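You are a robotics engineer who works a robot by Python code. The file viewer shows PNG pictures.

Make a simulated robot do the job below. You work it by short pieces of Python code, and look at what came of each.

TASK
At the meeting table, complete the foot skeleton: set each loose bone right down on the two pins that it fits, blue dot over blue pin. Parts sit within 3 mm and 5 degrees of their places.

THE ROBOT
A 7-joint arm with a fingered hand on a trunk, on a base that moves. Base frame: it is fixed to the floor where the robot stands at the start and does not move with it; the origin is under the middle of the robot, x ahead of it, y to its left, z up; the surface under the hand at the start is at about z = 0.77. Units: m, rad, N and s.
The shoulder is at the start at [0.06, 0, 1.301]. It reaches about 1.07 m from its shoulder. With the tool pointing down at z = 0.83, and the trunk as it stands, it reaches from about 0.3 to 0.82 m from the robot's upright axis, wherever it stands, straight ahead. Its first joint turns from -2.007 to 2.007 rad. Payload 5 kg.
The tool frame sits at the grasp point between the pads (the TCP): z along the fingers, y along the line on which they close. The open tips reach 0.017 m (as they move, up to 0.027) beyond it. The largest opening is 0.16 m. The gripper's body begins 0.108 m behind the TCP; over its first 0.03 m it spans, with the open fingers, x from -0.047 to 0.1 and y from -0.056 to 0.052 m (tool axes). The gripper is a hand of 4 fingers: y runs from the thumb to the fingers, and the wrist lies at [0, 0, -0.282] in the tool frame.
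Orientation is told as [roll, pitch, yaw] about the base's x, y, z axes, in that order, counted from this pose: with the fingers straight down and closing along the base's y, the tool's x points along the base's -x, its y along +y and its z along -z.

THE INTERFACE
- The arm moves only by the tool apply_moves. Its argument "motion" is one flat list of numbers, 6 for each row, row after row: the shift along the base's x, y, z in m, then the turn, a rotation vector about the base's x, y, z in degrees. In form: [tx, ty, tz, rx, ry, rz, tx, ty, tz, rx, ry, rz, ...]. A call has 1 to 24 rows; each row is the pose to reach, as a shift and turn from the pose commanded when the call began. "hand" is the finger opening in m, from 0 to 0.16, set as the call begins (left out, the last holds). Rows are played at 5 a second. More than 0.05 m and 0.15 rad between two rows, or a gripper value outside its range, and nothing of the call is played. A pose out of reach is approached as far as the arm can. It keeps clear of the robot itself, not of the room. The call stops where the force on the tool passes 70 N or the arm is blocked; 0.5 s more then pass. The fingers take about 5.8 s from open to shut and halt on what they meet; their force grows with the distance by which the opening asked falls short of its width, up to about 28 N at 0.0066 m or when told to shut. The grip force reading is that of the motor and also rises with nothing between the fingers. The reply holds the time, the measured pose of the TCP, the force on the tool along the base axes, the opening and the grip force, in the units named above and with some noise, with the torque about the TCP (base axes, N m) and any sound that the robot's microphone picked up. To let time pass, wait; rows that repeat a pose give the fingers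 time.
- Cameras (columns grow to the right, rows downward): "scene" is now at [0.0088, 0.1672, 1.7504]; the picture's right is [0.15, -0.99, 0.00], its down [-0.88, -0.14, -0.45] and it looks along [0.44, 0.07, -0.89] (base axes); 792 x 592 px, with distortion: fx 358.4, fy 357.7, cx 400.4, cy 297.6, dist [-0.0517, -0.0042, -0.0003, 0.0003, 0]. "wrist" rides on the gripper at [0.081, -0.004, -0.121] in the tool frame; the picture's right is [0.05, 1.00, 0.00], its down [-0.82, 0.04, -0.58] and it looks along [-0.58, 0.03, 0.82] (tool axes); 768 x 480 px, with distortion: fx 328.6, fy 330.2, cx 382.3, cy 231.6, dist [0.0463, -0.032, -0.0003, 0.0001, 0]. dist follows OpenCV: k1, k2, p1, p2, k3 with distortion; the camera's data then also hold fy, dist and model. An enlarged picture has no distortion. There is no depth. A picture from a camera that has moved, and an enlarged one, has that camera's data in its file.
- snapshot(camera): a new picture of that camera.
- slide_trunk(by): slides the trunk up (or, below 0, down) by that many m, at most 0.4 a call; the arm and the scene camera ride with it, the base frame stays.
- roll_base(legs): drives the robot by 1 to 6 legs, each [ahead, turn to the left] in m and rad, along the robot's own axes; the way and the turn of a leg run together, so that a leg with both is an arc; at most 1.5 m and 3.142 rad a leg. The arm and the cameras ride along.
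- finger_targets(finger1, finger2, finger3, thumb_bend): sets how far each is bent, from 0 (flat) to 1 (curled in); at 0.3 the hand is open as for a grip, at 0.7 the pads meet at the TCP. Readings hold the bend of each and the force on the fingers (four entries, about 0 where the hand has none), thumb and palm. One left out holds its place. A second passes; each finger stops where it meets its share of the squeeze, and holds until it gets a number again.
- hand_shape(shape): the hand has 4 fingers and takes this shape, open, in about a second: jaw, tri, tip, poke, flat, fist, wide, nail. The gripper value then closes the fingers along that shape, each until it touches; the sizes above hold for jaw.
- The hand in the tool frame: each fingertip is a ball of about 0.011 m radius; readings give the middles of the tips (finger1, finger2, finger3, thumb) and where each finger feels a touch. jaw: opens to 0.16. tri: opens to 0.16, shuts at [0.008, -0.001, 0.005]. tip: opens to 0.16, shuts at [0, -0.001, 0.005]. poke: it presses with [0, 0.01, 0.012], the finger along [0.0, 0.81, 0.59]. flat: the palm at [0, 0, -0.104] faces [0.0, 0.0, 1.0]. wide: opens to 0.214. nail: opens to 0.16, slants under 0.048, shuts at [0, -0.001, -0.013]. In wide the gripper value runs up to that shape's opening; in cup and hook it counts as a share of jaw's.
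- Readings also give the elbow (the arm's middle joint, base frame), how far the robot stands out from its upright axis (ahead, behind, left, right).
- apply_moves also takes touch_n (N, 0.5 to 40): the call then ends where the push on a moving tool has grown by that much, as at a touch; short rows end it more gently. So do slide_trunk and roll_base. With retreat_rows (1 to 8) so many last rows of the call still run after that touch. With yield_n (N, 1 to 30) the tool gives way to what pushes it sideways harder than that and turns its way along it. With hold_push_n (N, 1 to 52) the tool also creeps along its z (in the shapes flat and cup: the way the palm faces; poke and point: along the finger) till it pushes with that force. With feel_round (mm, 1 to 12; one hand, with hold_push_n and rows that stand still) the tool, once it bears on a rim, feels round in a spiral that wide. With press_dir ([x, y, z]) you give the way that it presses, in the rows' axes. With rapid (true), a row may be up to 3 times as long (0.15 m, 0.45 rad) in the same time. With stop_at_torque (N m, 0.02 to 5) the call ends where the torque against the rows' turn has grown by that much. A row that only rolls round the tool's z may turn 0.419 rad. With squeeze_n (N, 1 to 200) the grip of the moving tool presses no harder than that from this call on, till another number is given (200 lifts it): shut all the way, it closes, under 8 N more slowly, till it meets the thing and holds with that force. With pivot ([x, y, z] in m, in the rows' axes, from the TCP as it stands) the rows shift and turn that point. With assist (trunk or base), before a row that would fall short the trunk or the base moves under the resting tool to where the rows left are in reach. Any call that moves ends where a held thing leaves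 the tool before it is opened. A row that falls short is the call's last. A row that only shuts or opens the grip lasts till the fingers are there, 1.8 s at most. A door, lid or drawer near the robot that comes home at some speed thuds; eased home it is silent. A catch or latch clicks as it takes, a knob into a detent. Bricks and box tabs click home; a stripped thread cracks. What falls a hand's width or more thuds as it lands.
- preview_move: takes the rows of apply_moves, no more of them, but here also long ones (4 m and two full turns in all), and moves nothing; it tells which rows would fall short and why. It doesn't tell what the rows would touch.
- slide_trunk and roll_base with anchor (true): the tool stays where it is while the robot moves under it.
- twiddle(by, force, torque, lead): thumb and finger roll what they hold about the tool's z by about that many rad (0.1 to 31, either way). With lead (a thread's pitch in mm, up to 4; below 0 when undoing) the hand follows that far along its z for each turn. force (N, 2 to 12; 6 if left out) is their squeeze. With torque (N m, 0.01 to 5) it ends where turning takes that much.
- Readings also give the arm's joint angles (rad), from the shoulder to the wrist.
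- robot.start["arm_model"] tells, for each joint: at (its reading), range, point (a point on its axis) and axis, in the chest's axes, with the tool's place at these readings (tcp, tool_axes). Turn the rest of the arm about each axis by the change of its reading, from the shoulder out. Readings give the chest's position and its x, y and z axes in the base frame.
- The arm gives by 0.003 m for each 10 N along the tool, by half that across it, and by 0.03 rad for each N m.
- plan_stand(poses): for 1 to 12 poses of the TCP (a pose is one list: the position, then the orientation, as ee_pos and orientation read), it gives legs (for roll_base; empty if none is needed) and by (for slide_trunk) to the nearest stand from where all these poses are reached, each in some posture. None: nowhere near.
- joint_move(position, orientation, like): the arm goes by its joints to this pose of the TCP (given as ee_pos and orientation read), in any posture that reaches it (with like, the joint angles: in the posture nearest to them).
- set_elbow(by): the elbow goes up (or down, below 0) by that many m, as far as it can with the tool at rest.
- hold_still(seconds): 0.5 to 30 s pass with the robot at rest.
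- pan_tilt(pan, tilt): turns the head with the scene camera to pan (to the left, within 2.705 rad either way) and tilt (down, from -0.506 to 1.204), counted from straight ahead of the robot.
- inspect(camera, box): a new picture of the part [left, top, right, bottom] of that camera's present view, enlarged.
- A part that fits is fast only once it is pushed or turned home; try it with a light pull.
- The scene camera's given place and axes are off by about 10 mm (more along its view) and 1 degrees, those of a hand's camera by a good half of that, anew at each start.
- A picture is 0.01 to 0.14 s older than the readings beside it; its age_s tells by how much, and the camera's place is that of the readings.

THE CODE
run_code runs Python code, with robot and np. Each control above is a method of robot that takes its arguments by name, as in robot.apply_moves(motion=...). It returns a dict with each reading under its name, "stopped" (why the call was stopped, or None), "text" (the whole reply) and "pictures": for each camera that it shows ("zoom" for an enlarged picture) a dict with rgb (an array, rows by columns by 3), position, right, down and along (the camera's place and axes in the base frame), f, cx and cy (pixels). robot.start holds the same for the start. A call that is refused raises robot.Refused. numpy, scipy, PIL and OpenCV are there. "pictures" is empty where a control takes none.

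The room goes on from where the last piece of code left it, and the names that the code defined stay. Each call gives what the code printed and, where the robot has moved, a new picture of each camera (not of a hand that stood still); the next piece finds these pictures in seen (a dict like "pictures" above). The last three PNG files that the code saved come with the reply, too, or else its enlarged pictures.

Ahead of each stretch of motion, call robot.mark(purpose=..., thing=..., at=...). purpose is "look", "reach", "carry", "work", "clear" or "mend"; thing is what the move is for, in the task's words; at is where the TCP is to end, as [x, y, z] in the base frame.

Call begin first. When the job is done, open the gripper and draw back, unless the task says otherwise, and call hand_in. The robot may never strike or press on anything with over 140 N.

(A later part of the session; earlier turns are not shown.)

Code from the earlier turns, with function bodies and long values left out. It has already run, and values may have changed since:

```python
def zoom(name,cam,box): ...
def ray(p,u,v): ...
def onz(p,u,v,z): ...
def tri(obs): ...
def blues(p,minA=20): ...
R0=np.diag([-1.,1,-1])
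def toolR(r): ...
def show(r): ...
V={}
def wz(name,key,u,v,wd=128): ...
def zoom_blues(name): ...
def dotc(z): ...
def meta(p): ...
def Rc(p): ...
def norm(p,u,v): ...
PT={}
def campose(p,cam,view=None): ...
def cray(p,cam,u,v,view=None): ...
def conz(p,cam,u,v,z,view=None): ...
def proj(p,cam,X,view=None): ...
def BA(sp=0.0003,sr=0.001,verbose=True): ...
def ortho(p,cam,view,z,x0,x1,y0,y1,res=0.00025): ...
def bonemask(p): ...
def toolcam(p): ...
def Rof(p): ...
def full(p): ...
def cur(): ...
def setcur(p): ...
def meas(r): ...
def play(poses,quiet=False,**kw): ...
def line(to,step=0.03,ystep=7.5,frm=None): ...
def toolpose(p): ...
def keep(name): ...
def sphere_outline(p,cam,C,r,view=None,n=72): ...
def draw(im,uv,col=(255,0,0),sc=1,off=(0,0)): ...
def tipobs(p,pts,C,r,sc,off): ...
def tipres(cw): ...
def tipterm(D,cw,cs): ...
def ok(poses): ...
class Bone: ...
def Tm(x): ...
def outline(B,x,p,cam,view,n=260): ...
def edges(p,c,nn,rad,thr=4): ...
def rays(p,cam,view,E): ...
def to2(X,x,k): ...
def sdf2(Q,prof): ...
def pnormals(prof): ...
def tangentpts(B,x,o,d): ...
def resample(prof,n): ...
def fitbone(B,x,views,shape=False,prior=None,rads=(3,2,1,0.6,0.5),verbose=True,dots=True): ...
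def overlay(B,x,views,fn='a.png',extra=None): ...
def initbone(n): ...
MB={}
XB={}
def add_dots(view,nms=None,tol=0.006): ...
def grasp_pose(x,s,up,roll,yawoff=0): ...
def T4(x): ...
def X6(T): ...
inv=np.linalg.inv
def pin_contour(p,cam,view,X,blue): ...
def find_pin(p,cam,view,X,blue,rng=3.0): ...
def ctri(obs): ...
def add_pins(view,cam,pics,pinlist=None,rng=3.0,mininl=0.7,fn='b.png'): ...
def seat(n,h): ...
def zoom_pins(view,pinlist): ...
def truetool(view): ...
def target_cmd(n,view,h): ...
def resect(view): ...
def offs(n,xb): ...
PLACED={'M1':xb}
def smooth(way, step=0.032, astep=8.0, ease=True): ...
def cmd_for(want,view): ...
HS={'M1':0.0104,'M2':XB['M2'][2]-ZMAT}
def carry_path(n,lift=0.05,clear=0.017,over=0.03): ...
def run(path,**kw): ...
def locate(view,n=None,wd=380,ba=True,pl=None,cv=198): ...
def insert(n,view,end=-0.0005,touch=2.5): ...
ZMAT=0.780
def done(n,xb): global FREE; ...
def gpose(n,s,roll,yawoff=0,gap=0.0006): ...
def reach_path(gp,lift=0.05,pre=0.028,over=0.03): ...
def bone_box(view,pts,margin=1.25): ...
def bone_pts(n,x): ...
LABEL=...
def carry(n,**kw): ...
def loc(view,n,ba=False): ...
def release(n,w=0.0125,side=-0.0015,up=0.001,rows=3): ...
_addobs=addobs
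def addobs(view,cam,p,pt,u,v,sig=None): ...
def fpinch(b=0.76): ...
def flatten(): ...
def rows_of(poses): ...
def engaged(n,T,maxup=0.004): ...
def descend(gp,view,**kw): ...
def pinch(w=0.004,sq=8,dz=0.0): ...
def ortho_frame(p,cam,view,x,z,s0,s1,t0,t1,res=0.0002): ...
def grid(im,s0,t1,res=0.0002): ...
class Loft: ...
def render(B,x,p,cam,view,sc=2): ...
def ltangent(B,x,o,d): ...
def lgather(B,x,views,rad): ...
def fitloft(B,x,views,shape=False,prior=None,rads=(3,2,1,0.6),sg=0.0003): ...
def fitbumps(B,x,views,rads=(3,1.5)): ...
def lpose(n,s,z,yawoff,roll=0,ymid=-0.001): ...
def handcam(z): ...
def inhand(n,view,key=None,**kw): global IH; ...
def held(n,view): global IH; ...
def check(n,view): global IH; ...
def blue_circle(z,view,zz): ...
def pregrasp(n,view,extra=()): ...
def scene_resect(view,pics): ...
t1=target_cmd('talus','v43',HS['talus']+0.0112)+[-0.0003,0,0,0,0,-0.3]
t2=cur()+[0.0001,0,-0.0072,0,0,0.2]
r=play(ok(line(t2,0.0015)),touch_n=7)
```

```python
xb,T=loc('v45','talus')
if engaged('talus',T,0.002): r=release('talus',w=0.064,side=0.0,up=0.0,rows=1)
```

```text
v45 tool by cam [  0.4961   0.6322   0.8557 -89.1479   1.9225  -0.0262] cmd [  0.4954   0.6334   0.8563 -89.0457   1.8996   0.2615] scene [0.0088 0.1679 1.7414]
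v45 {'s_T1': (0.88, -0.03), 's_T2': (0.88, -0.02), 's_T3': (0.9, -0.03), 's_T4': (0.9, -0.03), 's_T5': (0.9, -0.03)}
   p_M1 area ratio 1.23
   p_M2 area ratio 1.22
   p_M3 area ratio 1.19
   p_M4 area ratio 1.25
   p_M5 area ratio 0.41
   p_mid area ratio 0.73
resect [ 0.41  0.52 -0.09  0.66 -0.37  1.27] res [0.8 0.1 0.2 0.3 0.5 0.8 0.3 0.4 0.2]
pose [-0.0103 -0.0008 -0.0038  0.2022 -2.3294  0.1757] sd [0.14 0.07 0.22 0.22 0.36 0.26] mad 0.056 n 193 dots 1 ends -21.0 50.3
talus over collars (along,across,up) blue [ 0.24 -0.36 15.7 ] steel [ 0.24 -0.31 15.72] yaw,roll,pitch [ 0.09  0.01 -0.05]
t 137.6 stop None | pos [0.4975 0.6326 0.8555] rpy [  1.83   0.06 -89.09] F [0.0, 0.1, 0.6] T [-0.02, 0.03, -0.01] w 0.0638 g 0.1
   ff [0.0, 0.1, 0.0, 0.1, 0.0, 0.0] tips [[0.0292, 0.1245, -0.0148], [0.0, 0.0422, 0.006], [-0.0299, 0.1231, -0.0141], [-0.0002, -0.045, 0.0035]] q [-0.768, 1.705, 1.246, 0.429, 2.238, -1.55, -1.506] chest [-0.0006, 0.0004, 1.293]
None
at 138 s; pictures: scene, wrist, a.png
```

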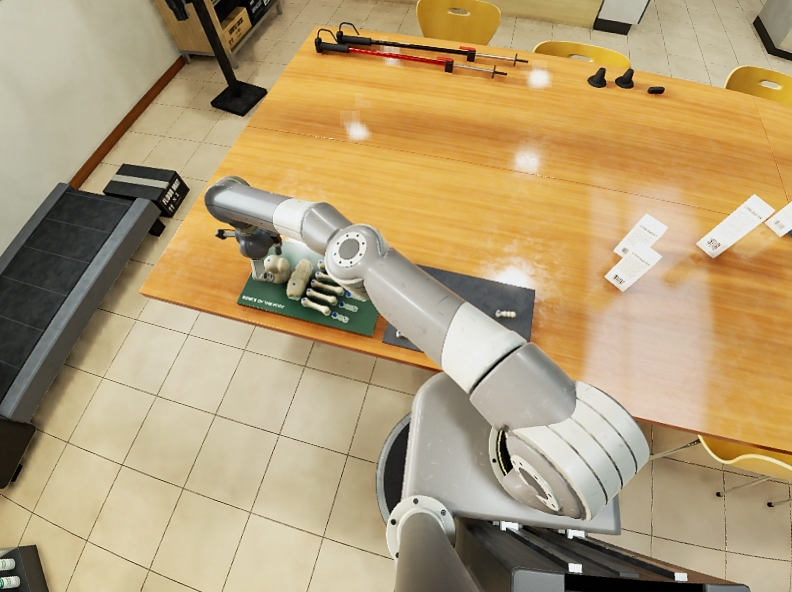

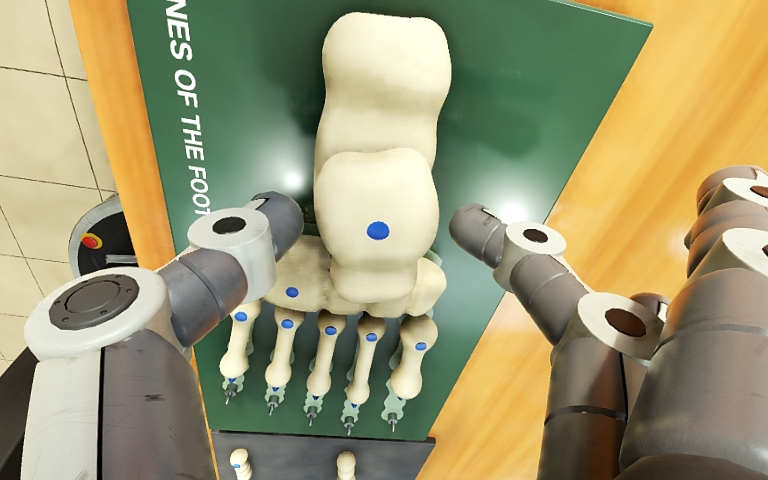

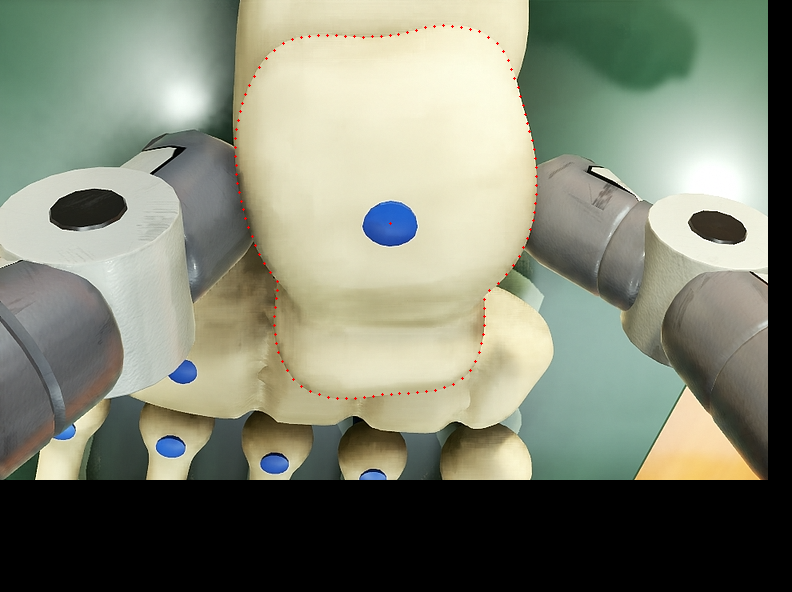

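```python
xb,T=loc('v46','talus');assert engaged('talus',T,0.001);done('talus',xb)
for n in('T1','T2','T3','T4','T5'):
    p=MB[n].prof;ss=np.arange(0,p[-1,0]-0.008,0.002);m=(p[1:,1]**2+p[:-1,1]**2)*np.diff(p[:,0]);print(n,'com %.1f'%((m*(p[1:,0]+p[:-1,0])/2).sum()/m.sum()*1e3),(np.interp(ss,p[:,0],p[:,1])*1e3).round(1))
def hand_spheres(w,spare):
    out=[]
    for nm,y,z,r_,a in(('finger',w/2+0.0105,0.006,0.011,44),('thumb',-(w/2+0.0125),0.004,0.013,-25)):
        for l in(0,0.007,0.014,0.021): out.append((nm,[0,y+l*np.sin(np.radians(a)),z-l*np.cos(np.radians(a))],r_))
    for y,z in spare:
        for x,nm in((0.03,'f1'),(-0.03,'f3')):
            a=np.interp(y,[0.094,0.125],[10,40])
            for l in(0,0.008,0.016): out.append((nm+'@%d'%(y*1e3),[x,y-l*np.sin(np.radians(a)),z-l*np.cos(np.radians(a))],0.011))
    return out
SP=[(0.094,0.006),(0.102,0.002),(0.11,-0.004),(0.124,-0.014)]
def clearance(pose,w,others,spare=SP,lim=0.004):
    H=hand_spheres(w,spare);R=Rof(pose).as_matrix()@R0;C=np.array([h[1] for h in H])@R.T+pose[:3];rr=np.array([h[2] for h in H]);res={}
    for m,x in others.items():
        B=MB[m];d=(sdf2(to2(C,x,B.k),B.prof) if isinstance(B,Bone) else B.sdf(C,x))-rr
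        for h,dd in zip(H,d):
            if dd<lim: res[(h[0],m)]=min(res.get((h[0],m),9),round(float(dd*1e3),1))
    return res
GS={'T1':0.030,'T2':0.028,'T3':0.026,'T4':0.022,'T5':0.016}
loose={n:XB[n] for n in GS};pl=dict(PLACED)
for n in GS:
    loose.pop(n)
    for roll in(3,5):
        gp=gpose(n,GS[n],roll);ih=inv(T4(gp))@T4(XB[n]);st=seat(n,XB[n][2]-ZMAT);pp=X6(T4(st)@inv(ih))
        print(n,roll,'pick',clearance(gp,0.026,loose),'| place',clearance(pp,0.017,pl))
    pl[n]=st
```

```text
v46 tool by cam [  0.4963   0.632    0.8554 -89.1667   1.9355  -0.0646] cmd [  0.4954   0.6334   0.8563 -89.0457   1.8996   0.2615] scene [0.0088 0.1678 1.7414]
v46 {'s_T1': (0.88, -0.02), 's_T2': (0.85, -0.02), 's_T3': (0.9, -0.02), 's_T4': (0.9, -0.01), 's_T5': (0.9, -0.03)}
   p_M1 area ratio 1.24
   p_M2 area ratio 1.24
   p_M3 area ratio 1.19
   p_M4 area ratio 1.24
   p_M5 area ratio 1.29
   p_mid area ratio 0.96
resect [ 0.37  0.37 -0.12  0.53 -0.35  1.  ] res [0.7 0.1 0.2 0.2 0.3 0.5 0.1 0.4 0.1 0.2 0.7]
pose [-0.0107 -0.0011 -0.0034  0.2791 -2.3669  0.1908] sd [0.14 0.07 0.21 0.22 0.35 0.26] mad 0.046 n 191 dots 1 ends -21.0 50.3
talus over collars (along,across,up) blue [ 0.13 -0.48 15.77] steel [ 0.13 -0.42 15.81] yaw,roll,pitch [ 0.14 -0.02 -0.08]
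T1 com 28.5 [12.8 12.5 11.7 10.6  9.4  8.6  7.9  7.5  7.3  7.3  7.5  7.7  8.1  8.7  9.5 10.2 10.6 10.8 10.5 10.   9.2  8.5  8.   7.9  8.2  8.9  9.8 10.6 11.2 11.5 11.3]
T2 com 25.9 [9.7 9.1 7.7 6.5 5.9 5.6 5.6 5.6 5.8 6.4 7.2 7.9 8.2 7.6 6.7 6.  6.1 6.9 7.7 8.2 7.8 6.9 6.1 6.2 7.2 8.2 8.7]
T3 com 22.9 [9.8 9.2 7.8 6.5 5.9 5.6 5.7 6.  6.7 7.6 8.2 8.1 7.3 6.4 6.4 7.2 8.1 8.3 7.7 6.8 6.4 7.3 8.5 8.9]
T4 com 19.8 [9.8 9.3 7.9 6.6 5.9 5.7 6.1 7.  7.9 8.3 7.9 6.9 6.5 7.4 8.1 8.1 7.5 6.8 7.3 8.4 8.8]
T5 com 16.6 [10.   9.5  8.5  7.4  6.6  6.1  6.3  6.9  7.6  8.2  8.4  8.   7.3  6.7  7.   7.9  8.7  9. ]
T1 3 pick {} | place {}
T1 5 pick {} | place {}
T2 3 pick {} | place {('finger', 'T1'): 1.9}
T2 5 pick {} | place {('finger', 'T1'): 3.2}
T3 3 pick {} | place {('f1@94', 'T1'): -2.5, ('f3@94', 'T1'): -5.8, ('f3@102', 'T1'): 2.1, ('finger', 'T2'): 0.7}
T3 5 pick {} | place {('f1@94', 'T1'): -0.7, ('f3@94', 'T1'): -3.4, ('finger', 'T2'): 1.9}
T4 3 pick {} | place {('f1@94', 'T1'): -3.2, ('f1@102', 'T1'): -6.7, ('f3@102', 'T1'): 2.5, ('f1@110', 'T1'): -3.9, ('f3@110', 'T1'): 1.5, ('f3@94', 'T2'): 0.2, ('finger', 'T3'): 0.2}
T4 5 pick {} | place {('f1@94', 'T1'): -1.0, ('f1@102', 'T1'): -2.9, ('f1@110', 'T1'): 0.8, ('f3@94', 'T2'): 2.6, ('finger', 'T3'): 1.5}
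T5 3 pick {} | place {('f1@94', 'M2'): -5.4, ('f1@102', 'M2'): -6.2, ('f1@110', 'M2'): -0.2, ('f3@102', 'T2'): 3.7, ('f3@94', 'T3'): -0.5, ('finger', 'T4'): 0.8}
T5 5 pick {} | place {('f1@94', 'M2'): -2.3, ('f1@102', 'M2'): -1.7, ('f3@94', 'T3'): 2.1, ('finger', 'T4'): 2.1}
at 138 s; pictures: a.png
```

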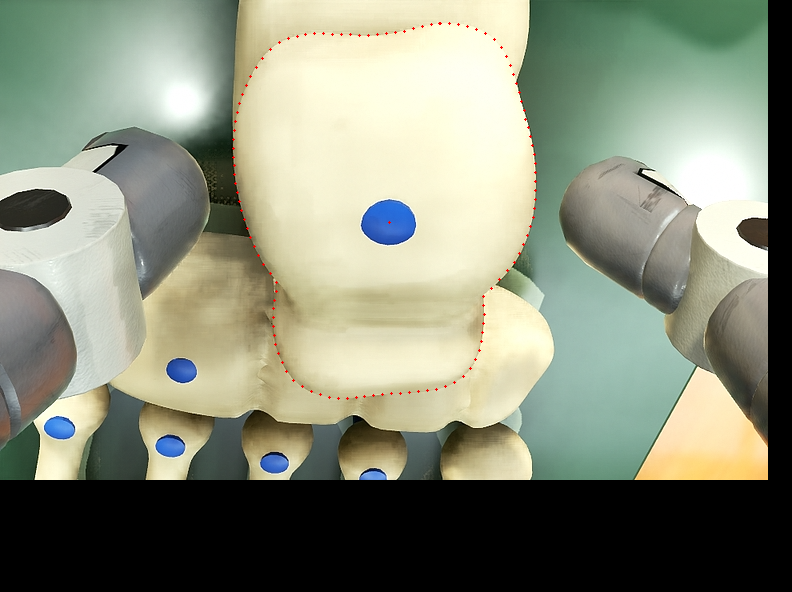

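```python
import itertools
GS={'T1':0.018,'T2':0.031,'T3':0.027,'T4':0.0235,'T5':0.011};GW={'T1':0.017,'T2':0.016,'T3':0.0165,'T4':0.0165,'T5':0.015}
def pinclear(pose,w,m,spare=SP):
    H=hand_spheres(w,spare);R=Rof(pose).as_matrix()@R0;C=np.array([h[1] for h in H])@R.T+pose[:3];rr=np.array([h[2] for h in H])
    return min((np.linalg.norm(C-PT[k+m]-[0,0,z],axis=1)-rr-r_).min() for k in('b_','s_') for z,r_ in((0.009,0.001),(0.005,0.003),(0,0.005)))*1e3
for n in GS:
  for off in(0,180):
    for roll in(3,6):
        gp=gpose(n,GS[n],roll,off);ih=inv(T4(gp))@T4(XB[n]);pp=X6(T4(seat(n,XB[n][2]-ZMAT))@inv(ih))
        oth={m:seat(m,XB[m][2]-ZMAT) for m in GS if m!=n}
        print(n,off,roll,'pick',clearance(gp,0.026,{m:XB[m] for m in GS if m!=n},lim=0.002),'| place',clearance(pp,GW[n],{**PLACED,**oth},lim=0.002),'| pins',{m:round(float(pinclear(pp,GW[n],m)),1) for m in oth if pinclear(pp,GW[n],m)<3})
```

```text
T1 0 3 pick {} | place {('thumb', 'T2'): -0.0} | pins {}
T1 0 6 pick {} | place {('thumb', 'T2'): -0.2} | pins {}
T1 180 3 pick {} | place {('finger', 'T2'): 1.3, ('f1@94', 'T3'): -3.9, ('f3@94', 'T4'): 1.2, ('f3@102', 'T4'): -1.5, ('f3@110', 'T4'): 1.8} | pins {'T3': 2.4}
T1 180 6 pick {} | place {('f1@94', 'T3'): 0.9} | pins {}
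T2 0 3 pick {} | place {('thumb', 'T3'): -0.6} | pins {}
T2 0 6 pick {} | place {('thumb', 'T3'): -0.5} | pins {}
T2 180 3 pick {} | place {('thumb', 'T1'): 1.3, ('finger', 'T3'): 0.9, ('f3@102', 'T5'): 0.2} | pins {}
T2 180 6 pick {} | place {('thumb', 'T1'): 1.1} | pins {}
T3 0 3 pick {} | place {('f1@94', 'T1'): -2.1, ('f3@94', 'T1'): -5.2, ('finger', 'T2'): 0.6, ('thumb', 'T4'): -1.3} | pins {}
T3 0 6 pick {} | place {('f1@94', 'T1'): 0.9, ('f3@94', 'T1'): -1.5, ('thumb', 'T4'): -1.1} | pins {}
T3 180 3 pick {} | place {('thumb', 'T2'): -1.0, ('finger', 'T4'): 0.5} | pins {}
T3 180 6 pick {} | place {('thumb', 'T2'): -0.9} | pins {}
T4 0 3 pick {} | place {('f1@94', 'T1'): -3.0, ('f1@102', 'T1'): -6.5, ('f1@110', 'T1'): -3.7, ('f3@110', 'T1'): 1.8, ('f3@94', 'T2'): 0.6, ('finger', 'T3'): -0.1, ('thumb', 'T5'): -1.0} | pins {}
T4 0 6 pick {} | place {('f1@94', 'T1'): 0.6, ('f1@102', 'T1'): -0.7, ('finger', 'T3'): 2.0, ('thumb', 'T5'): -0.9} | pins {}
T4 180 3 pick {} | place {('thumb', 'T3'): -1.9, ('finger', 'T5'): 0.7} | pins {}
T4 180 6 pick {} | place {('thumb', 'T3'): -1.7} | pins {}
T5 0 3 pick {('f1@94', 'T1'): -7.9, ('f1@102', 'T1'): -8.2, ('f1@110', 'T1'): -2.1} | place {('f1@94', 'M2'): -5.0, ('f1@102', 'M2'): -5.7, ('f1@110', 'M2'): 0.2, ('f3@94', 'T3'): 0.3, ('finger', 'T4'): 0.2} | pins {}
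T5 0 6 pick {('f1@94', 'T1'): -3.9, ('f1@102', 'T1'): -2.4} | place {('f1@94', 'M2'): -0.2, ('f1@102', 'M2'): 0.9, ('finger', 'T4'): 2.0} | pins {}
T5 180 3 pick {} | place {('thumb', 'T4'): -1.7} | pins {}
T5 180 6 pick {} | place {('thumb', 'T4'): -1.6} | pins {}
at 138 s; pictures: none, as the robot has not moved
```

```python
gp=gpose('T3',GS['T3'],3);c=cur();p=gp+[0,0,0.027,0,0,0]
path=smooth([c+[0,0,0.06,0,0,0],[0.43,0.44,0.90,-90,2.5,0],p+[0,0,0.03,0,0,0],p],step=0.032);print(len(path),np.array(path[:4]))
ok(path)
robot.mark(purpose='clear',thing=LABEL['talus'],at=path[1][:3].tolist());r=play(path[:2],quiet=True)
robot.mark(purpose='reach',thing=LABEL['T3'],at=gp[:3].tolist());r=run(path[2:],hand=0.025);print(r['elbow'])
```

```text
18 [[  0.4954   0.6334   0.8659 -89.0457   1.8996   0.2615]
 [  0.4954   0.6334   0.885  -89.0457   1.8996   0.2615]
 [  0.4898   0.6168   0.9086 -89.1277   1.9512   0.239 ]
 [  0.4796   0.5867   0.9112 -89.276    2.0445   0.1984]]
t 142.0 stop None | pos [0.3556 0.222  0.8239] rpy [  2.81  -0.11 -91.1 ] F [0.7, 0.0, -0.4] T [0.0, 0.0, -0.02] w 0.0247 g 0.1
   ff [0.0, 0.0, 0.0, 0.0, 0.0, 0.0] tips [[0.0292, 0.1245, -0.0148], [0.0004, 0.0228, 0.0061], [-0.0302, 0.1251, -0.0151], [0.0, -0.0252, 0.0042]] q [0.271, 1.36, 0.911, 2.262, 1.541, -1.124, -0.777] chest [0.0002, 0.0009, 1.2914]
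[0.4402, -0.0739, 1.3501]
at 142 s; pictures: scene, wrist
```

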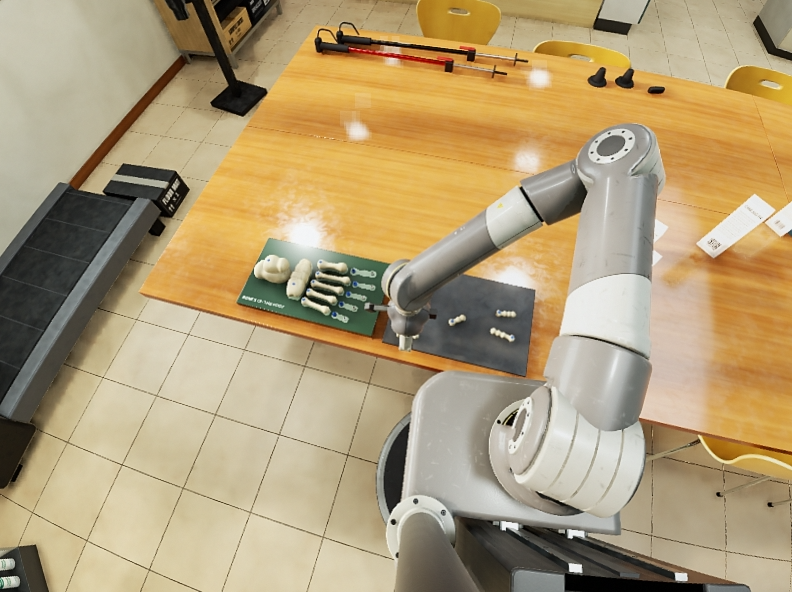

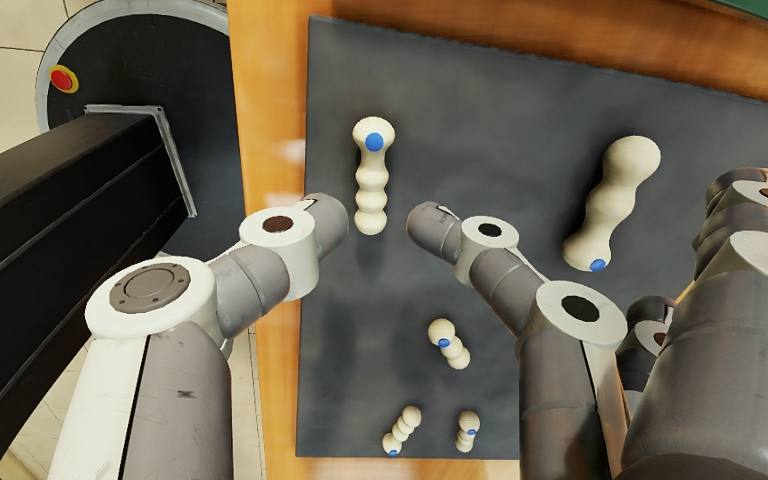

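```python
pregrasp('T3','v47',extra=[(V['v5']['z']['T3'],'w','v5')]);wz('v47','T1',612,204,240)
gp=gpose('T3',GS['T3'],3,gap=0.0005);r=descend(gp,'v47')
if r['ee_pos'][2]<0.801: r=pinch(w=0.004,dz=0.0005 if r['finger forces'][4]>1 else 0)
```

```text
v47 tool by cam [  0.355    0.2222   0.8239 -90.938    3.037   -0.2154] cmd [  0.3538   0.2228   0.826  -91.1539   3.       0.    ] scene [0.009  0.1674 1.7408]
[('T1', np.float64(1.27)), ('T5', np.float64(1.34)), ('T3', np.float64(1.13))]
chi2 287.5 dof 592
w [ 1.9603 -0.8665  5.7312 14.729   1.0085  0.5267] +- [0.1779 0.3515 0.5058 0.6662 0.663  0.5661]
s [-13.7842   1.1546  14.5989 -10.7304  -8.396   27.6757] +- [1.9263 2.3883 0.9065 2.6119 2.2115 1.4941]
pose [  0.3539   0.25     0.7873 -91.0764   0.026    0.1056] sd [0.03 0.08 0.09 0.06 0.18 0.15] k 1.009 hd 9.37 mad 0.037 n 779 dots 3 ends -8.1 55.0
HS 0.007256331671284255
t 143.8 stop None | pos [0.3521 0.2237 0.8004] rpy [  2.75   0.06 -91.27] F [0.4, 0.5, 1.3] T [-0.02, 0.05, -0.01] w 0.0247 g 0.0
   ff [0.1, 0.1, 0.0, 0.1, 0.7, 0.1] tips [[0.0292, 0.1245, -0.0148], [0.0004, 0.0228, 0.0061], [-0.0302, 0.1251, -0.0151], [0.0, -0.0252, 0.0042]] q [0.251, 1.408, 0.867, 2.227, 1.48, -1.107, -0.757] chest [0.0001, 0.0009, 1.2915]
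t 145.5 stop None | pos [0.3523 0.2238 0.8005] rpy [  2.75   0.06 -91.27] F [-0.6, -0.4, -0.4] T [0.0, -0.05, -0.01] w 0.0063 g 7.8
   ff [0.0, 5.2, 0.0, 0.0, 5.2, 0.0] tips [[0.0297, 0.1106, -0.0044], [-0.0001, 0.0118, 0.0056], [-0.0302, 0.109, -0.0022], [0.0, -0.0142, 0.0022]] q [0.251, 1.408, 0.867, 2.227, 1.48, -1.107, -0.757] chest [0.0001, 0.0009, 1.2914]
[None, [0.0002, 0.0043, 0.0093], None, [-0.0008, -0.0038, 0.0081]]
at 145 s; pictures: scene, wrist, b.png
```

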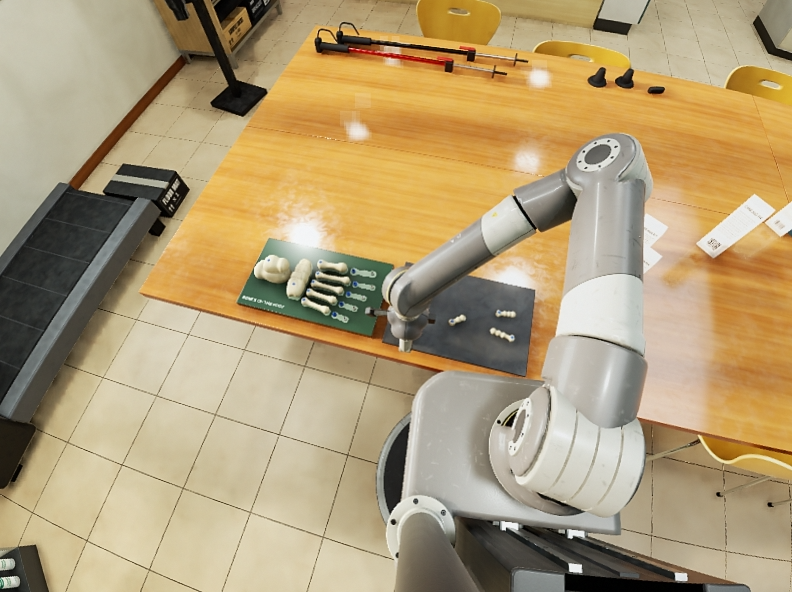

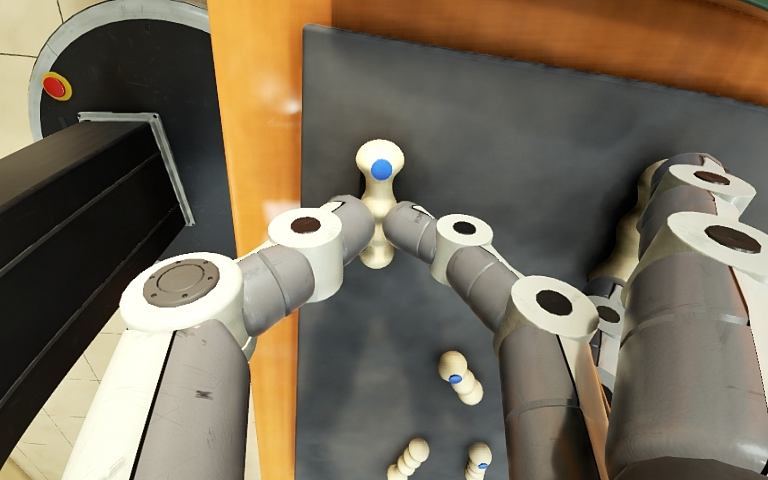

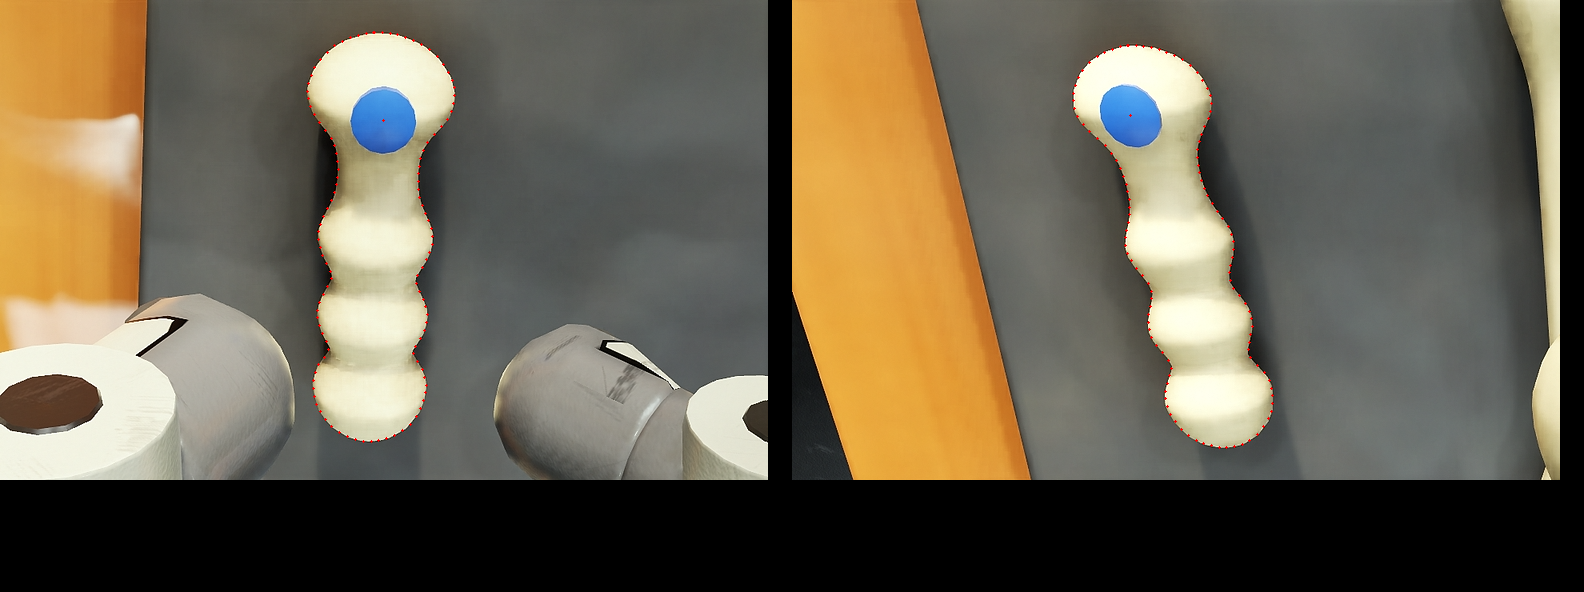

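```python
held('T3','v48');r=carry('T3',lift=0.045,over=0.02)
```

```text
v48 tool by cam [  0.3532   0.2232   0.7999 -91.304    2.8433   0.0539] cmd [  0.3523   0.2242   0.8004 -91.2435   2.9247   0.2614] scene [0.0088 0.1674 1.7408]
pose [-0.0265 -0.0005 -0.0123  0.5951 -3.9717 -0.3996] sd [0.18 0.05 0.43 0.13 0.8  0.32] k 1.009 hd 9.37 mad 0.030 n 188 dots 1 ends -8.1 55.0
moved in grasp [ 0.3183  0.0711  0.3792  0.3703 -1.1542 -0.4625]
11 rows; hover [  0.4499   0.3866   0.8344 -99.1319   3.9675   0.4398] IH [-0.0265 -0.0005 -0.0123  0.5951 -3.9717 -0.3996]
t 148.2 stop None | pos [0.4525 0.3859 0.8324] rpy [  4.07   0.23 -99.35] F [0.6, 0.2, -0.5] T [0.03, 0.02, 0.0] w 0.0062 g 7.9
   ff [0.0, 5.3, 0.0, 0.0, 5.2, 0.0] tips [[0.0298, 0.107, 0.0003], [-0.0001, 0.0118, 0.0056], [-0.0296, 0.096, 0.0038], [0.0, -0.0142, 0.0022]] q [-0.049, 1.433, 1.016, 1.733, 1.883, -1.201, -0.883] chest [-0.0004, 0.0007, 1.2909]
at 148 s; pictures: scene, wrist, a.png
```

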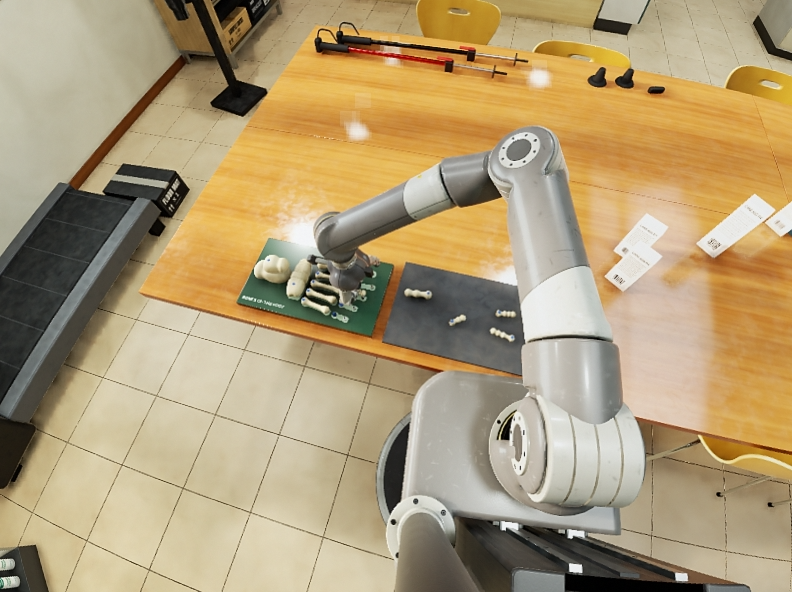

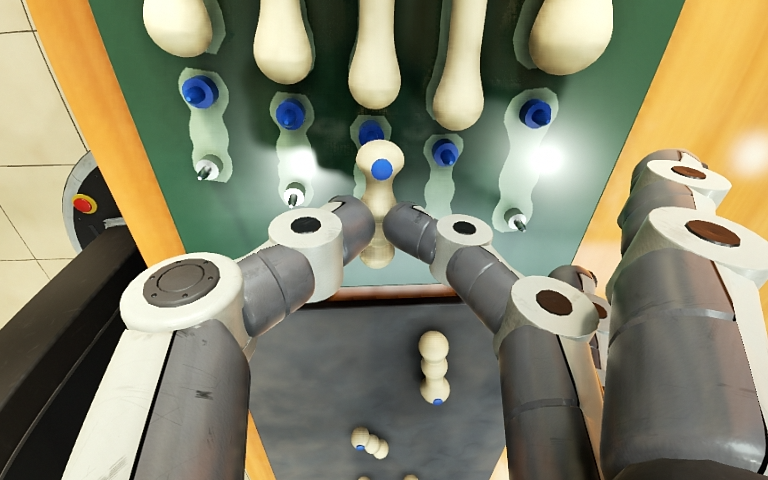

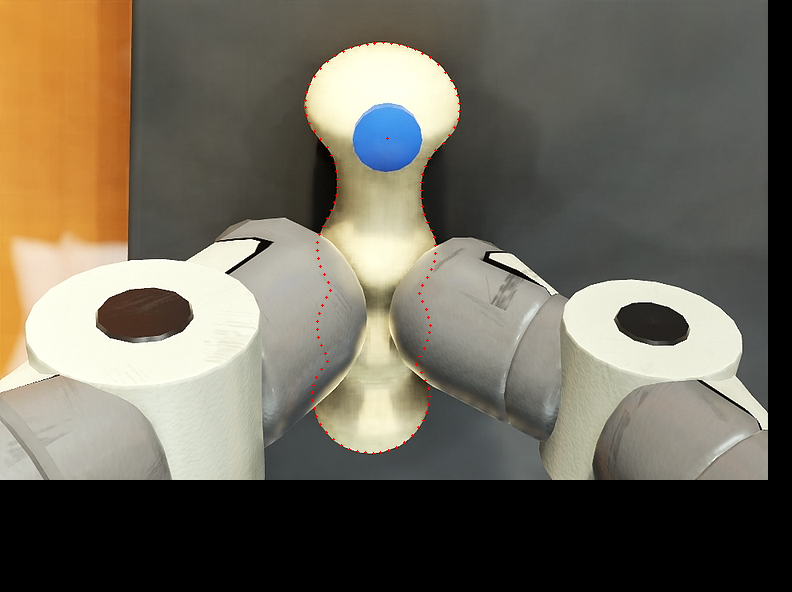

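```python
def approach(n,view):
    t1=target_cmd(n,view,HS[n]+0.0118);assert np.linalg.norm(t1[:2]-cur()[:2])<0.005 and np.abs(t1[3:]-cur()[3:]).max()<4
    m_=t1.copy();m_[2]=(t1[2]+cur()[2])/2;return play([m_,t1],touch_n=2.5)
def finish(n,view,end=0.0005,touch=3,gain=0.7):
    t2=target_cmd(n,view,HS[n]+end);c=cur();d=t2-c;d[:2]*=gain;d[3:]*=gain;t2=c+d;t1=t2.copy();t1[2]=c[2]-0.001
    assert np.linalg.norm(d[:2])<0.002
    r=play([t1]+line(t2,0.002,frm=t1),touch_n=touch)
    if r['stopped']: t2[2]=r['ee_pos'][2];setcur(t2)
    return r
xb,T=loc('v49','T3',True);r=approach('T3','v49')
```

```text
v49 tool by cam [  0.4519   0.3847   0.8333 -99.355    4.0285   0.2883] cmd [  0.4499   0.3866   0.8344 -99.1319   3.9675   0.4398] scene [0.0087 0.1678 1.7401]
v49 {'b_T1': (0.81, -0.13), 's_T1': (0.85, -0.06), 'b_T2': (0.79, -0.1), 'b_T4': (0.85, -0.08), 's_T4': (0.85, -0.04), 'b_T5': (0.96, -0.12), 's_T5': (0.77, -0.02)}
chi2 302.9 dof 606
w [ 1.9272 -0.8571  5.7431 14.8472  1.2267  0.5547] +- [0.177  0.351  0.5058 0.6536 0.6547 0.5632]
s [-14.1108   0.8043  14.6181 -11.0713  -8.079   27.7302] +- [1.9212 2.3554 0.905  2.5854 2.2077 1.493 ]
pose [-0.0265 -0.0005 -0.0123  0.5996 -4.3418 -0.462 ] sd [0.16 0.05 0.39 0.13 0.81 0.32] k 1.009 hd 9.37 mad 0.030 n 185 dots 1 ends -8.1 55.0
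T3 over collars (along,across,up) blue [ 1.32  2.65 23.98] steel [ 1.32  2.68 24.16] yaw,roll,pitch [ 0.03 -0.31 -0.22]
t 149.0 stop None | pos [0.4472 0.3876 0.8286] rpy [  4.53   0.4  -99.18] F [-0.6, 0.8, 0.3] T [0.02, -0.01, -0.04] w 0.0062 g 8.2
   ff [0.0, 5.1, 0.0, 0.1, 5.2, 0.0] tips [[0.0298, 0.107, 0.0003], [-0.0001, 0.0118, 0.0056], [-0.0296, 0.096, 0.0038], [0.0, -0.0142, 0.0022]] q [-0.059, 1.436, 1.005, 1.737, 1.861, -1.19, -0.862] chest [-0.0002, 0.0005, 1.2909]
at 149 s; pictures: scene, wrist, a.png
```

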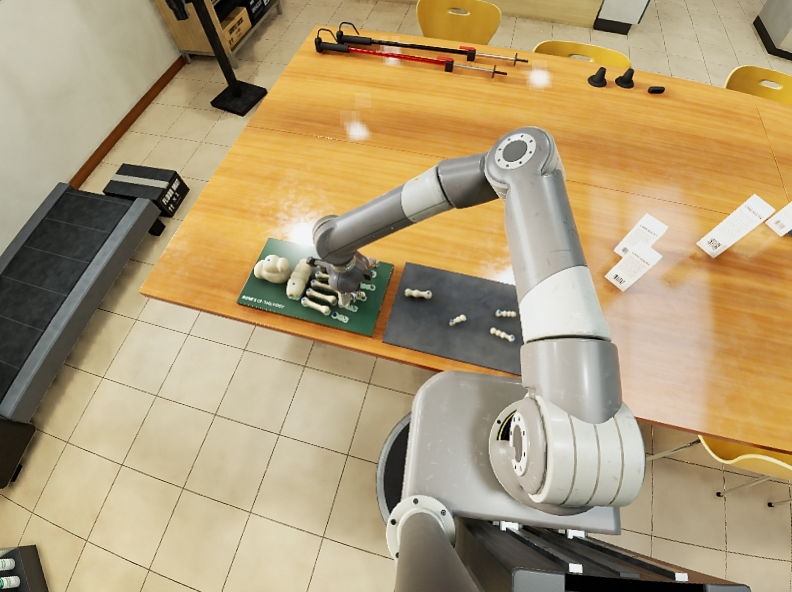

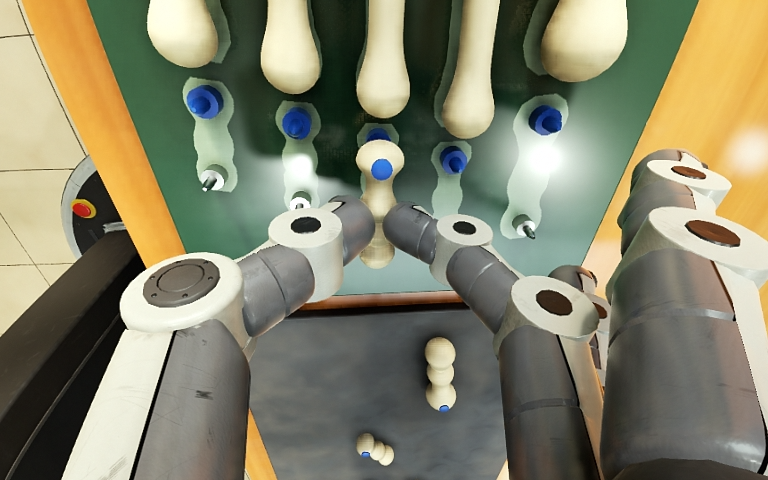

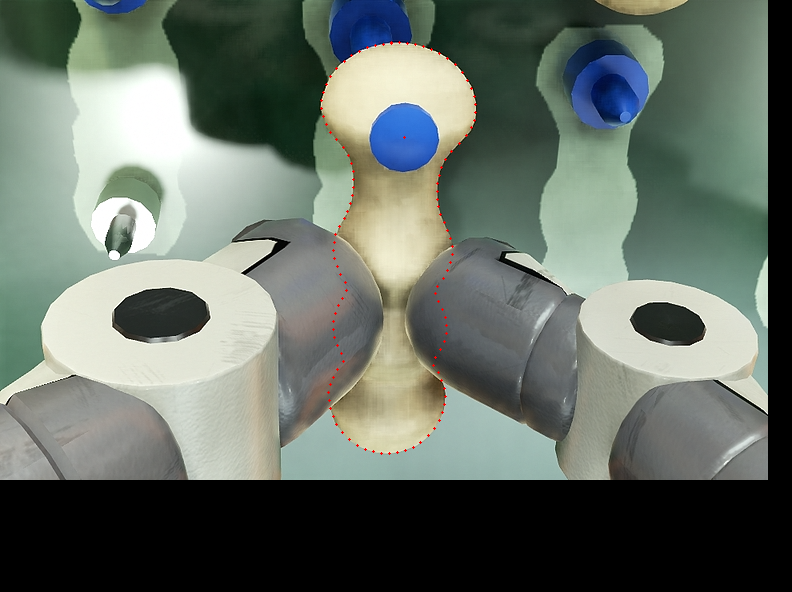

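```python
xb,T=loc('v50','T3');r=finish('T3','v50')
```

```text
v50 tool by cam [  0.4489   0.3872   0.8283 -99.2973   4.4926   0.4482] cmd [  0.4474   0.3883   0.8293 -99.162    4.2715   0.6614] scene [0.0089 0.1675 1.7401]
v50 {'b_T1': (0.83, -0.1), 's_T1': (0.81, -0.05), 'b_T2': (0.73, -0.11), 'b_T4': (0.75, -0.11), 'b_T5': (0.92, -0.14), 's_T5': (0.81, -0.05)}
resect [ 0.01  0.43  0.81 -0.14 -0.79 -1.91] res [0.1 0.5 0.5 0.3 0.3 0.3]
pose [-0.0265 -0.0005 -0.0123  0.6269 -4.381  -0.4206] sd [0.16 0.05 0.38 0.13 0.8  0.31] k 1.009 hd 9.37 mad 0.031 n 188 dots 1 ends -8.1 55.0
T3 over collars (along,across,up) blue [-0.78 -0.91 19.05] steel [-0.78 -1.08 19.07] yaw,roll,pitch [-0.2   0.16 -0.02]
t 150.7 stop None | pos [0.4486 0.3869 0.8167] rpy [  4.53   0.4  -99.18] F [-0.6, -0.3, 0.2] T [0.04, 0.0, 0.01] w 0.0062 g 8.2
   ff [0.0, 5.1, 0.0, 0.1, 5.2, 0.0] tips [[0.0298, 0.107, 0.0003], [-0.0001, 0.0118, 0.0056], [-0.0296, 0.096, 0.0038], [0.0, -0.0142, 0.0022]] q [-0.066, 1.452, 0.993, 1.723, 1.843, -1.178, -0.867] chest [-0.0003, 0.0005, 1.2909]
at 151 s; pictures: scene, wrist, a.png
```

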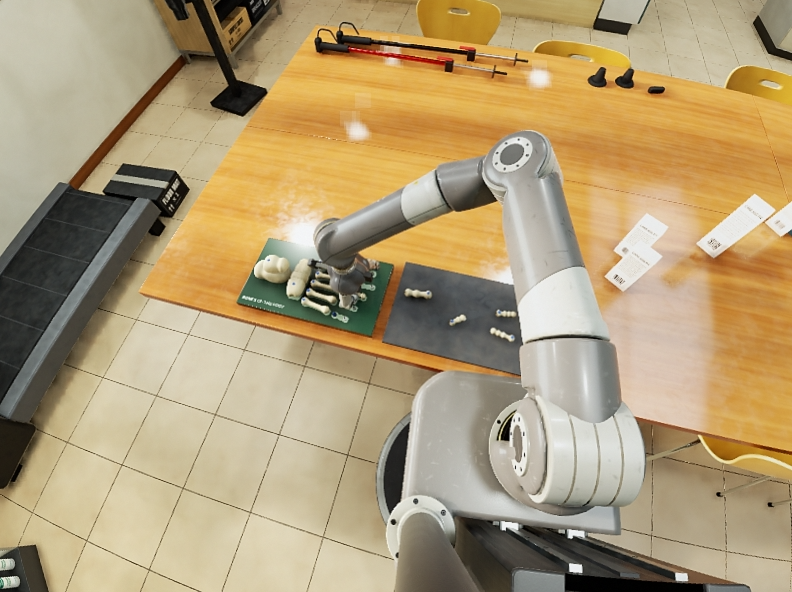

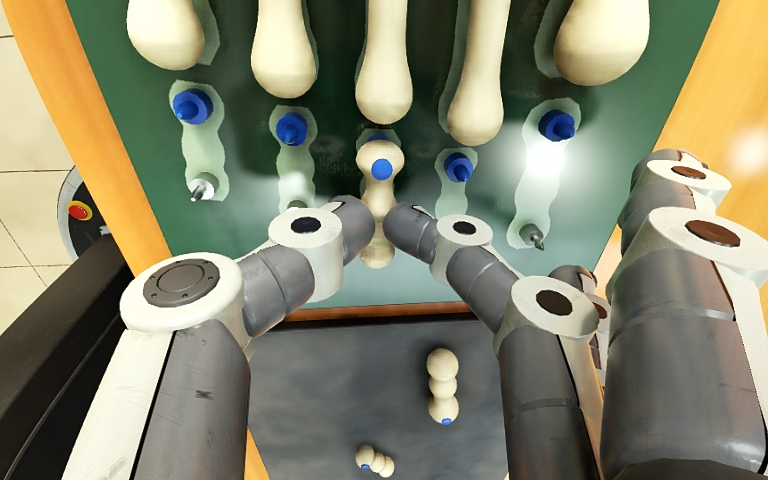

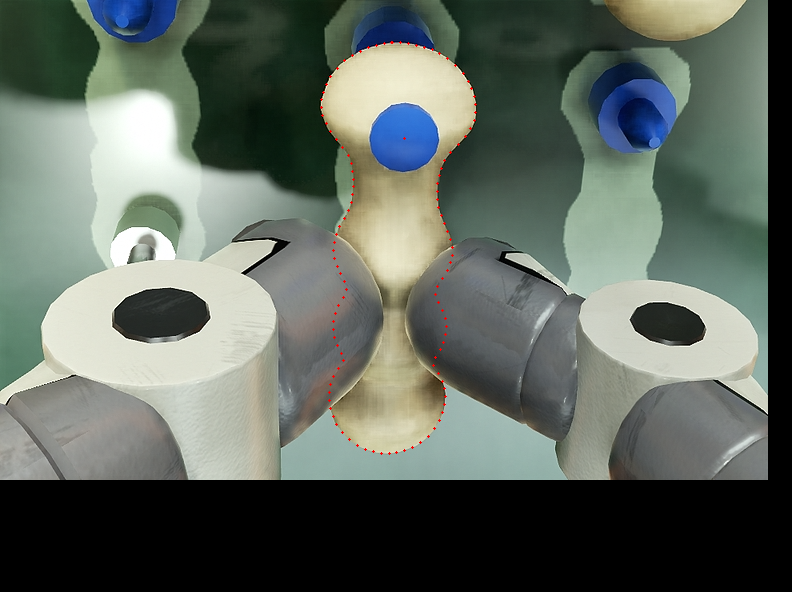

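```python
print(r.get('touch'));xb,T=loc('v51','T3')
if engaged('T3',T): r=release('T3',w=0.016,side=0.0,up=0.0,rows=1)
```

```text
[None, [-0.0001, 0.0057, 0.0091], None, [0.0, -0.0044, 0.009]]
v51 tool by cam [  0.4497   0.3876   0.8166 -99.2871   4.5959   0.377 ] cmd [  0.448    0.3876   0.818  -99.0198   4.1578   0.675 ] scene [0.0088 0.1676 1.74  ]
v51 {'b_T1': (0.81, -0.1), 'b_T2': (0.81, -0.11), 'b_T4': (0.81, -0.13), 'b_T5': (0.85, -0.17), 's_T5': (0.81, -0.06)}
resect [-0.21 -0.58  1.72 -1.16  0.46 -1.42] res [0.3 0.4 0.8 0.6 0.7]
pose [-0.0264 -0.0005 -0.0124  0.6081 -4.4227 -0.4508] sd [0.18 0.05 0.44 0.13 0.8  0.33] k 1.009 hd 9.37 mad 0.035 n 186 dots 1 ends -8.1 55.0
T3 over collars (along,across,up) blue [-0.07 -0.34  8.25] steel [-0.07 -0.49  8.4 ] yaw,roll,pitch [-0.19  0.16 -0.19]
t 152.0 stop None | pos [0.4499 0.3854 0.8171] rpy [  4.53   0.4  -99.29] F [-0.3, 0.4, -0.4] T [-0.01, -0.02, 0.01] w 0.0169 g 0.0
   ff [0.0, 0.0, 0.0, 0.1, 0.1, 0.0] tips [[0.0295, 0.1178, -0.0089], [-0.0002, 0.0173, 0.0058], [-0.0294, 0.1171, -0.0088], [0.0005, -0.0202, 0.0038]] q [-0.063, 1.452, 0.991, 1.724, 1.841, -1.176, -0.867] chest [-0.0003, 0.0005, 1.2909]
None
at 152 s; pictures: scene, wrist, a.png
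```

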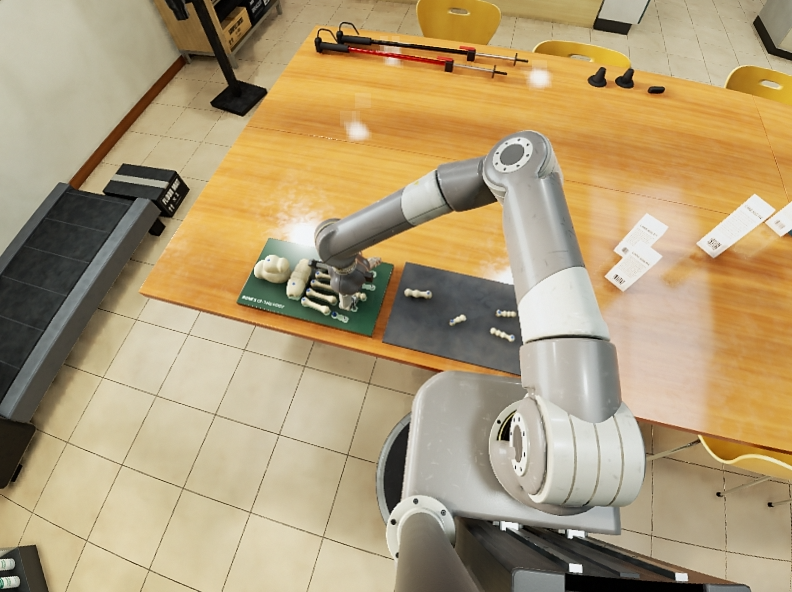

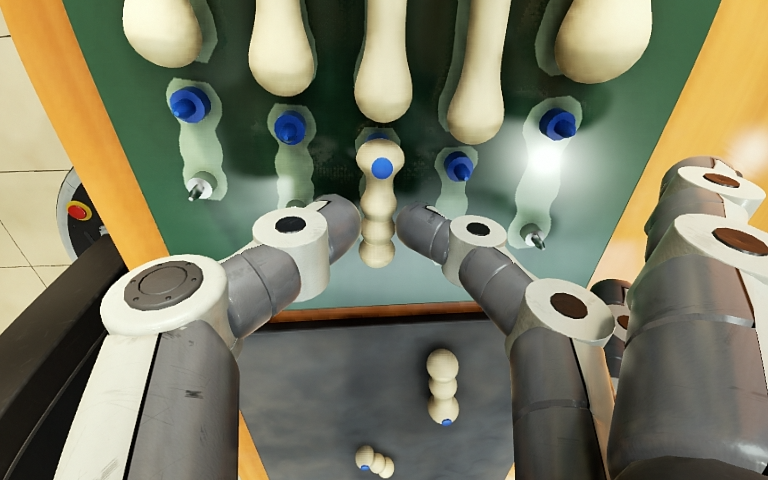

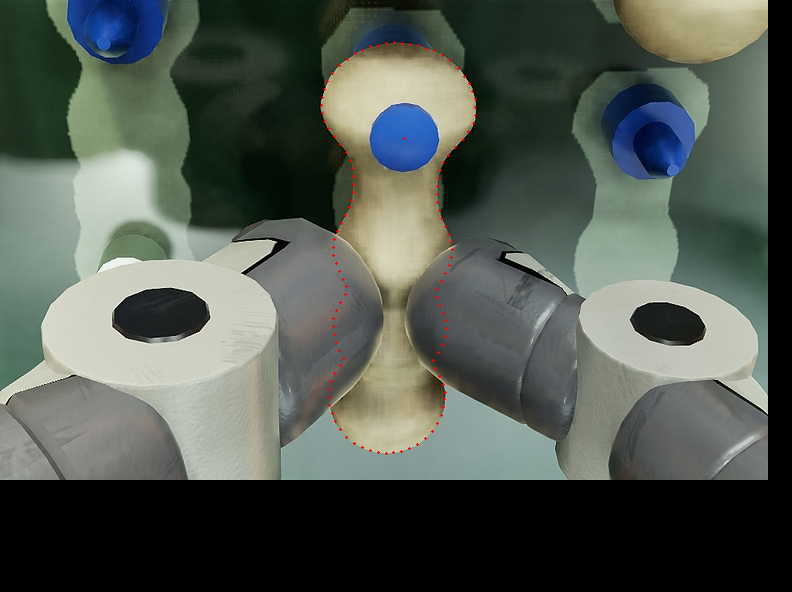

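```python
def addobs(view,cam,p,pt,u,v,sig=None): _addobs(view,cam,p,pt,u,v,(0.0012 if pt.startswith('p_T') else 0.0025) if pt.startswith('p_') else sig)
def settle(n,view):
    xb,T=loc(view,n);assert engaged(n,T,0.001);done(n,xb);PT['p_'+n]=(T4(xb)@[0,0,MB[n].hd,1])[:3]
    z=V[view]['z'][n];uv=proj(z,'w',PT['p_'+n],view);d=min(dotc(z),key=lambda d:np.hypot(d[0]-uv[0],d[1]-uv[1]));addobs(view,'w',z,'p_'+n,*d[:2])
settle('T3','v52')
gp=gpose('T4',GS['T4'],3);path=reach_path(gp,lift=0.04,over=0.025,pre=0.027)
robot.mark(purpose='reach',thing=LABEL['T4'],at=gp[:3].tolist());r=run(path,hand=0.025);print(r['elbow'])
```

```text
v52 tool by cam [  0.4504   0.3857   0.8172 -99.3504   4.5011   0.4849] cmd [  0.448    0.3876   0.818  -99.0198   4.1578   0.675 ] scene [0.0088 0.1676 1.7401]
v52 {'b_T1': (0.79, -0.05), 's_T1': (0.77, -0.03), 'b_T2': (0.75, -0.05), 'b_T4': (0.88, -0.09), 'b_T5': (0.9, -0.12), 's_T5': (0.79, -0.04)}
resect [-0.72  0.15  0.16 -0.19  0.2  -1.2 ] res [0.2 0.4 0.8 0.3 0.2 0.2]
pose [-0.0269 -0.0005 -0.0123  0.7215 -4.5058 -0.4742] sd [0.17 0.05 0.4  0.12 0.8  0.32] k 1.009 hd 9.37 mad 0.037 n 228 dots 1 ends -8.1 55.0
T3 over collars (along,across,up) blue [0.33 0.15 7.37] steel [0.33 0.05 7.41] yaw,roll,pitch [-0.13 -0.01 -0.06]
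18 rows to [  0.4512  -0.0467   0.826  -87.1299   3.       0.    ]
t 156.1 stop None | pos [ 0.4529 -0.047   0.823 ] rpy [  3.04   0.11 -87.38] F [-0.3, 0.9, 0.4] T [0.0, 0.02, 0.01] w 0.0246 g 0.1
   ff [0.1, 0.1, 0.1, 0.1, 0.0, 0.1] tips [[0.0296, 0.125, -0.0156], [0.0005, 0.0231, 0.0064], [-0.0304, 0.1257, -0.015], [0.0003, -0.0249, 0.0034]] q [0.986, 1.286, 0.86, 2.201, 1.56, -0.946, -1.709] chest [-0.0003, 0.0003, 1.2912]
[0.2932, -0.2989, 1.3752]
at 156 s; pictures: scene, wrist, a.png
```

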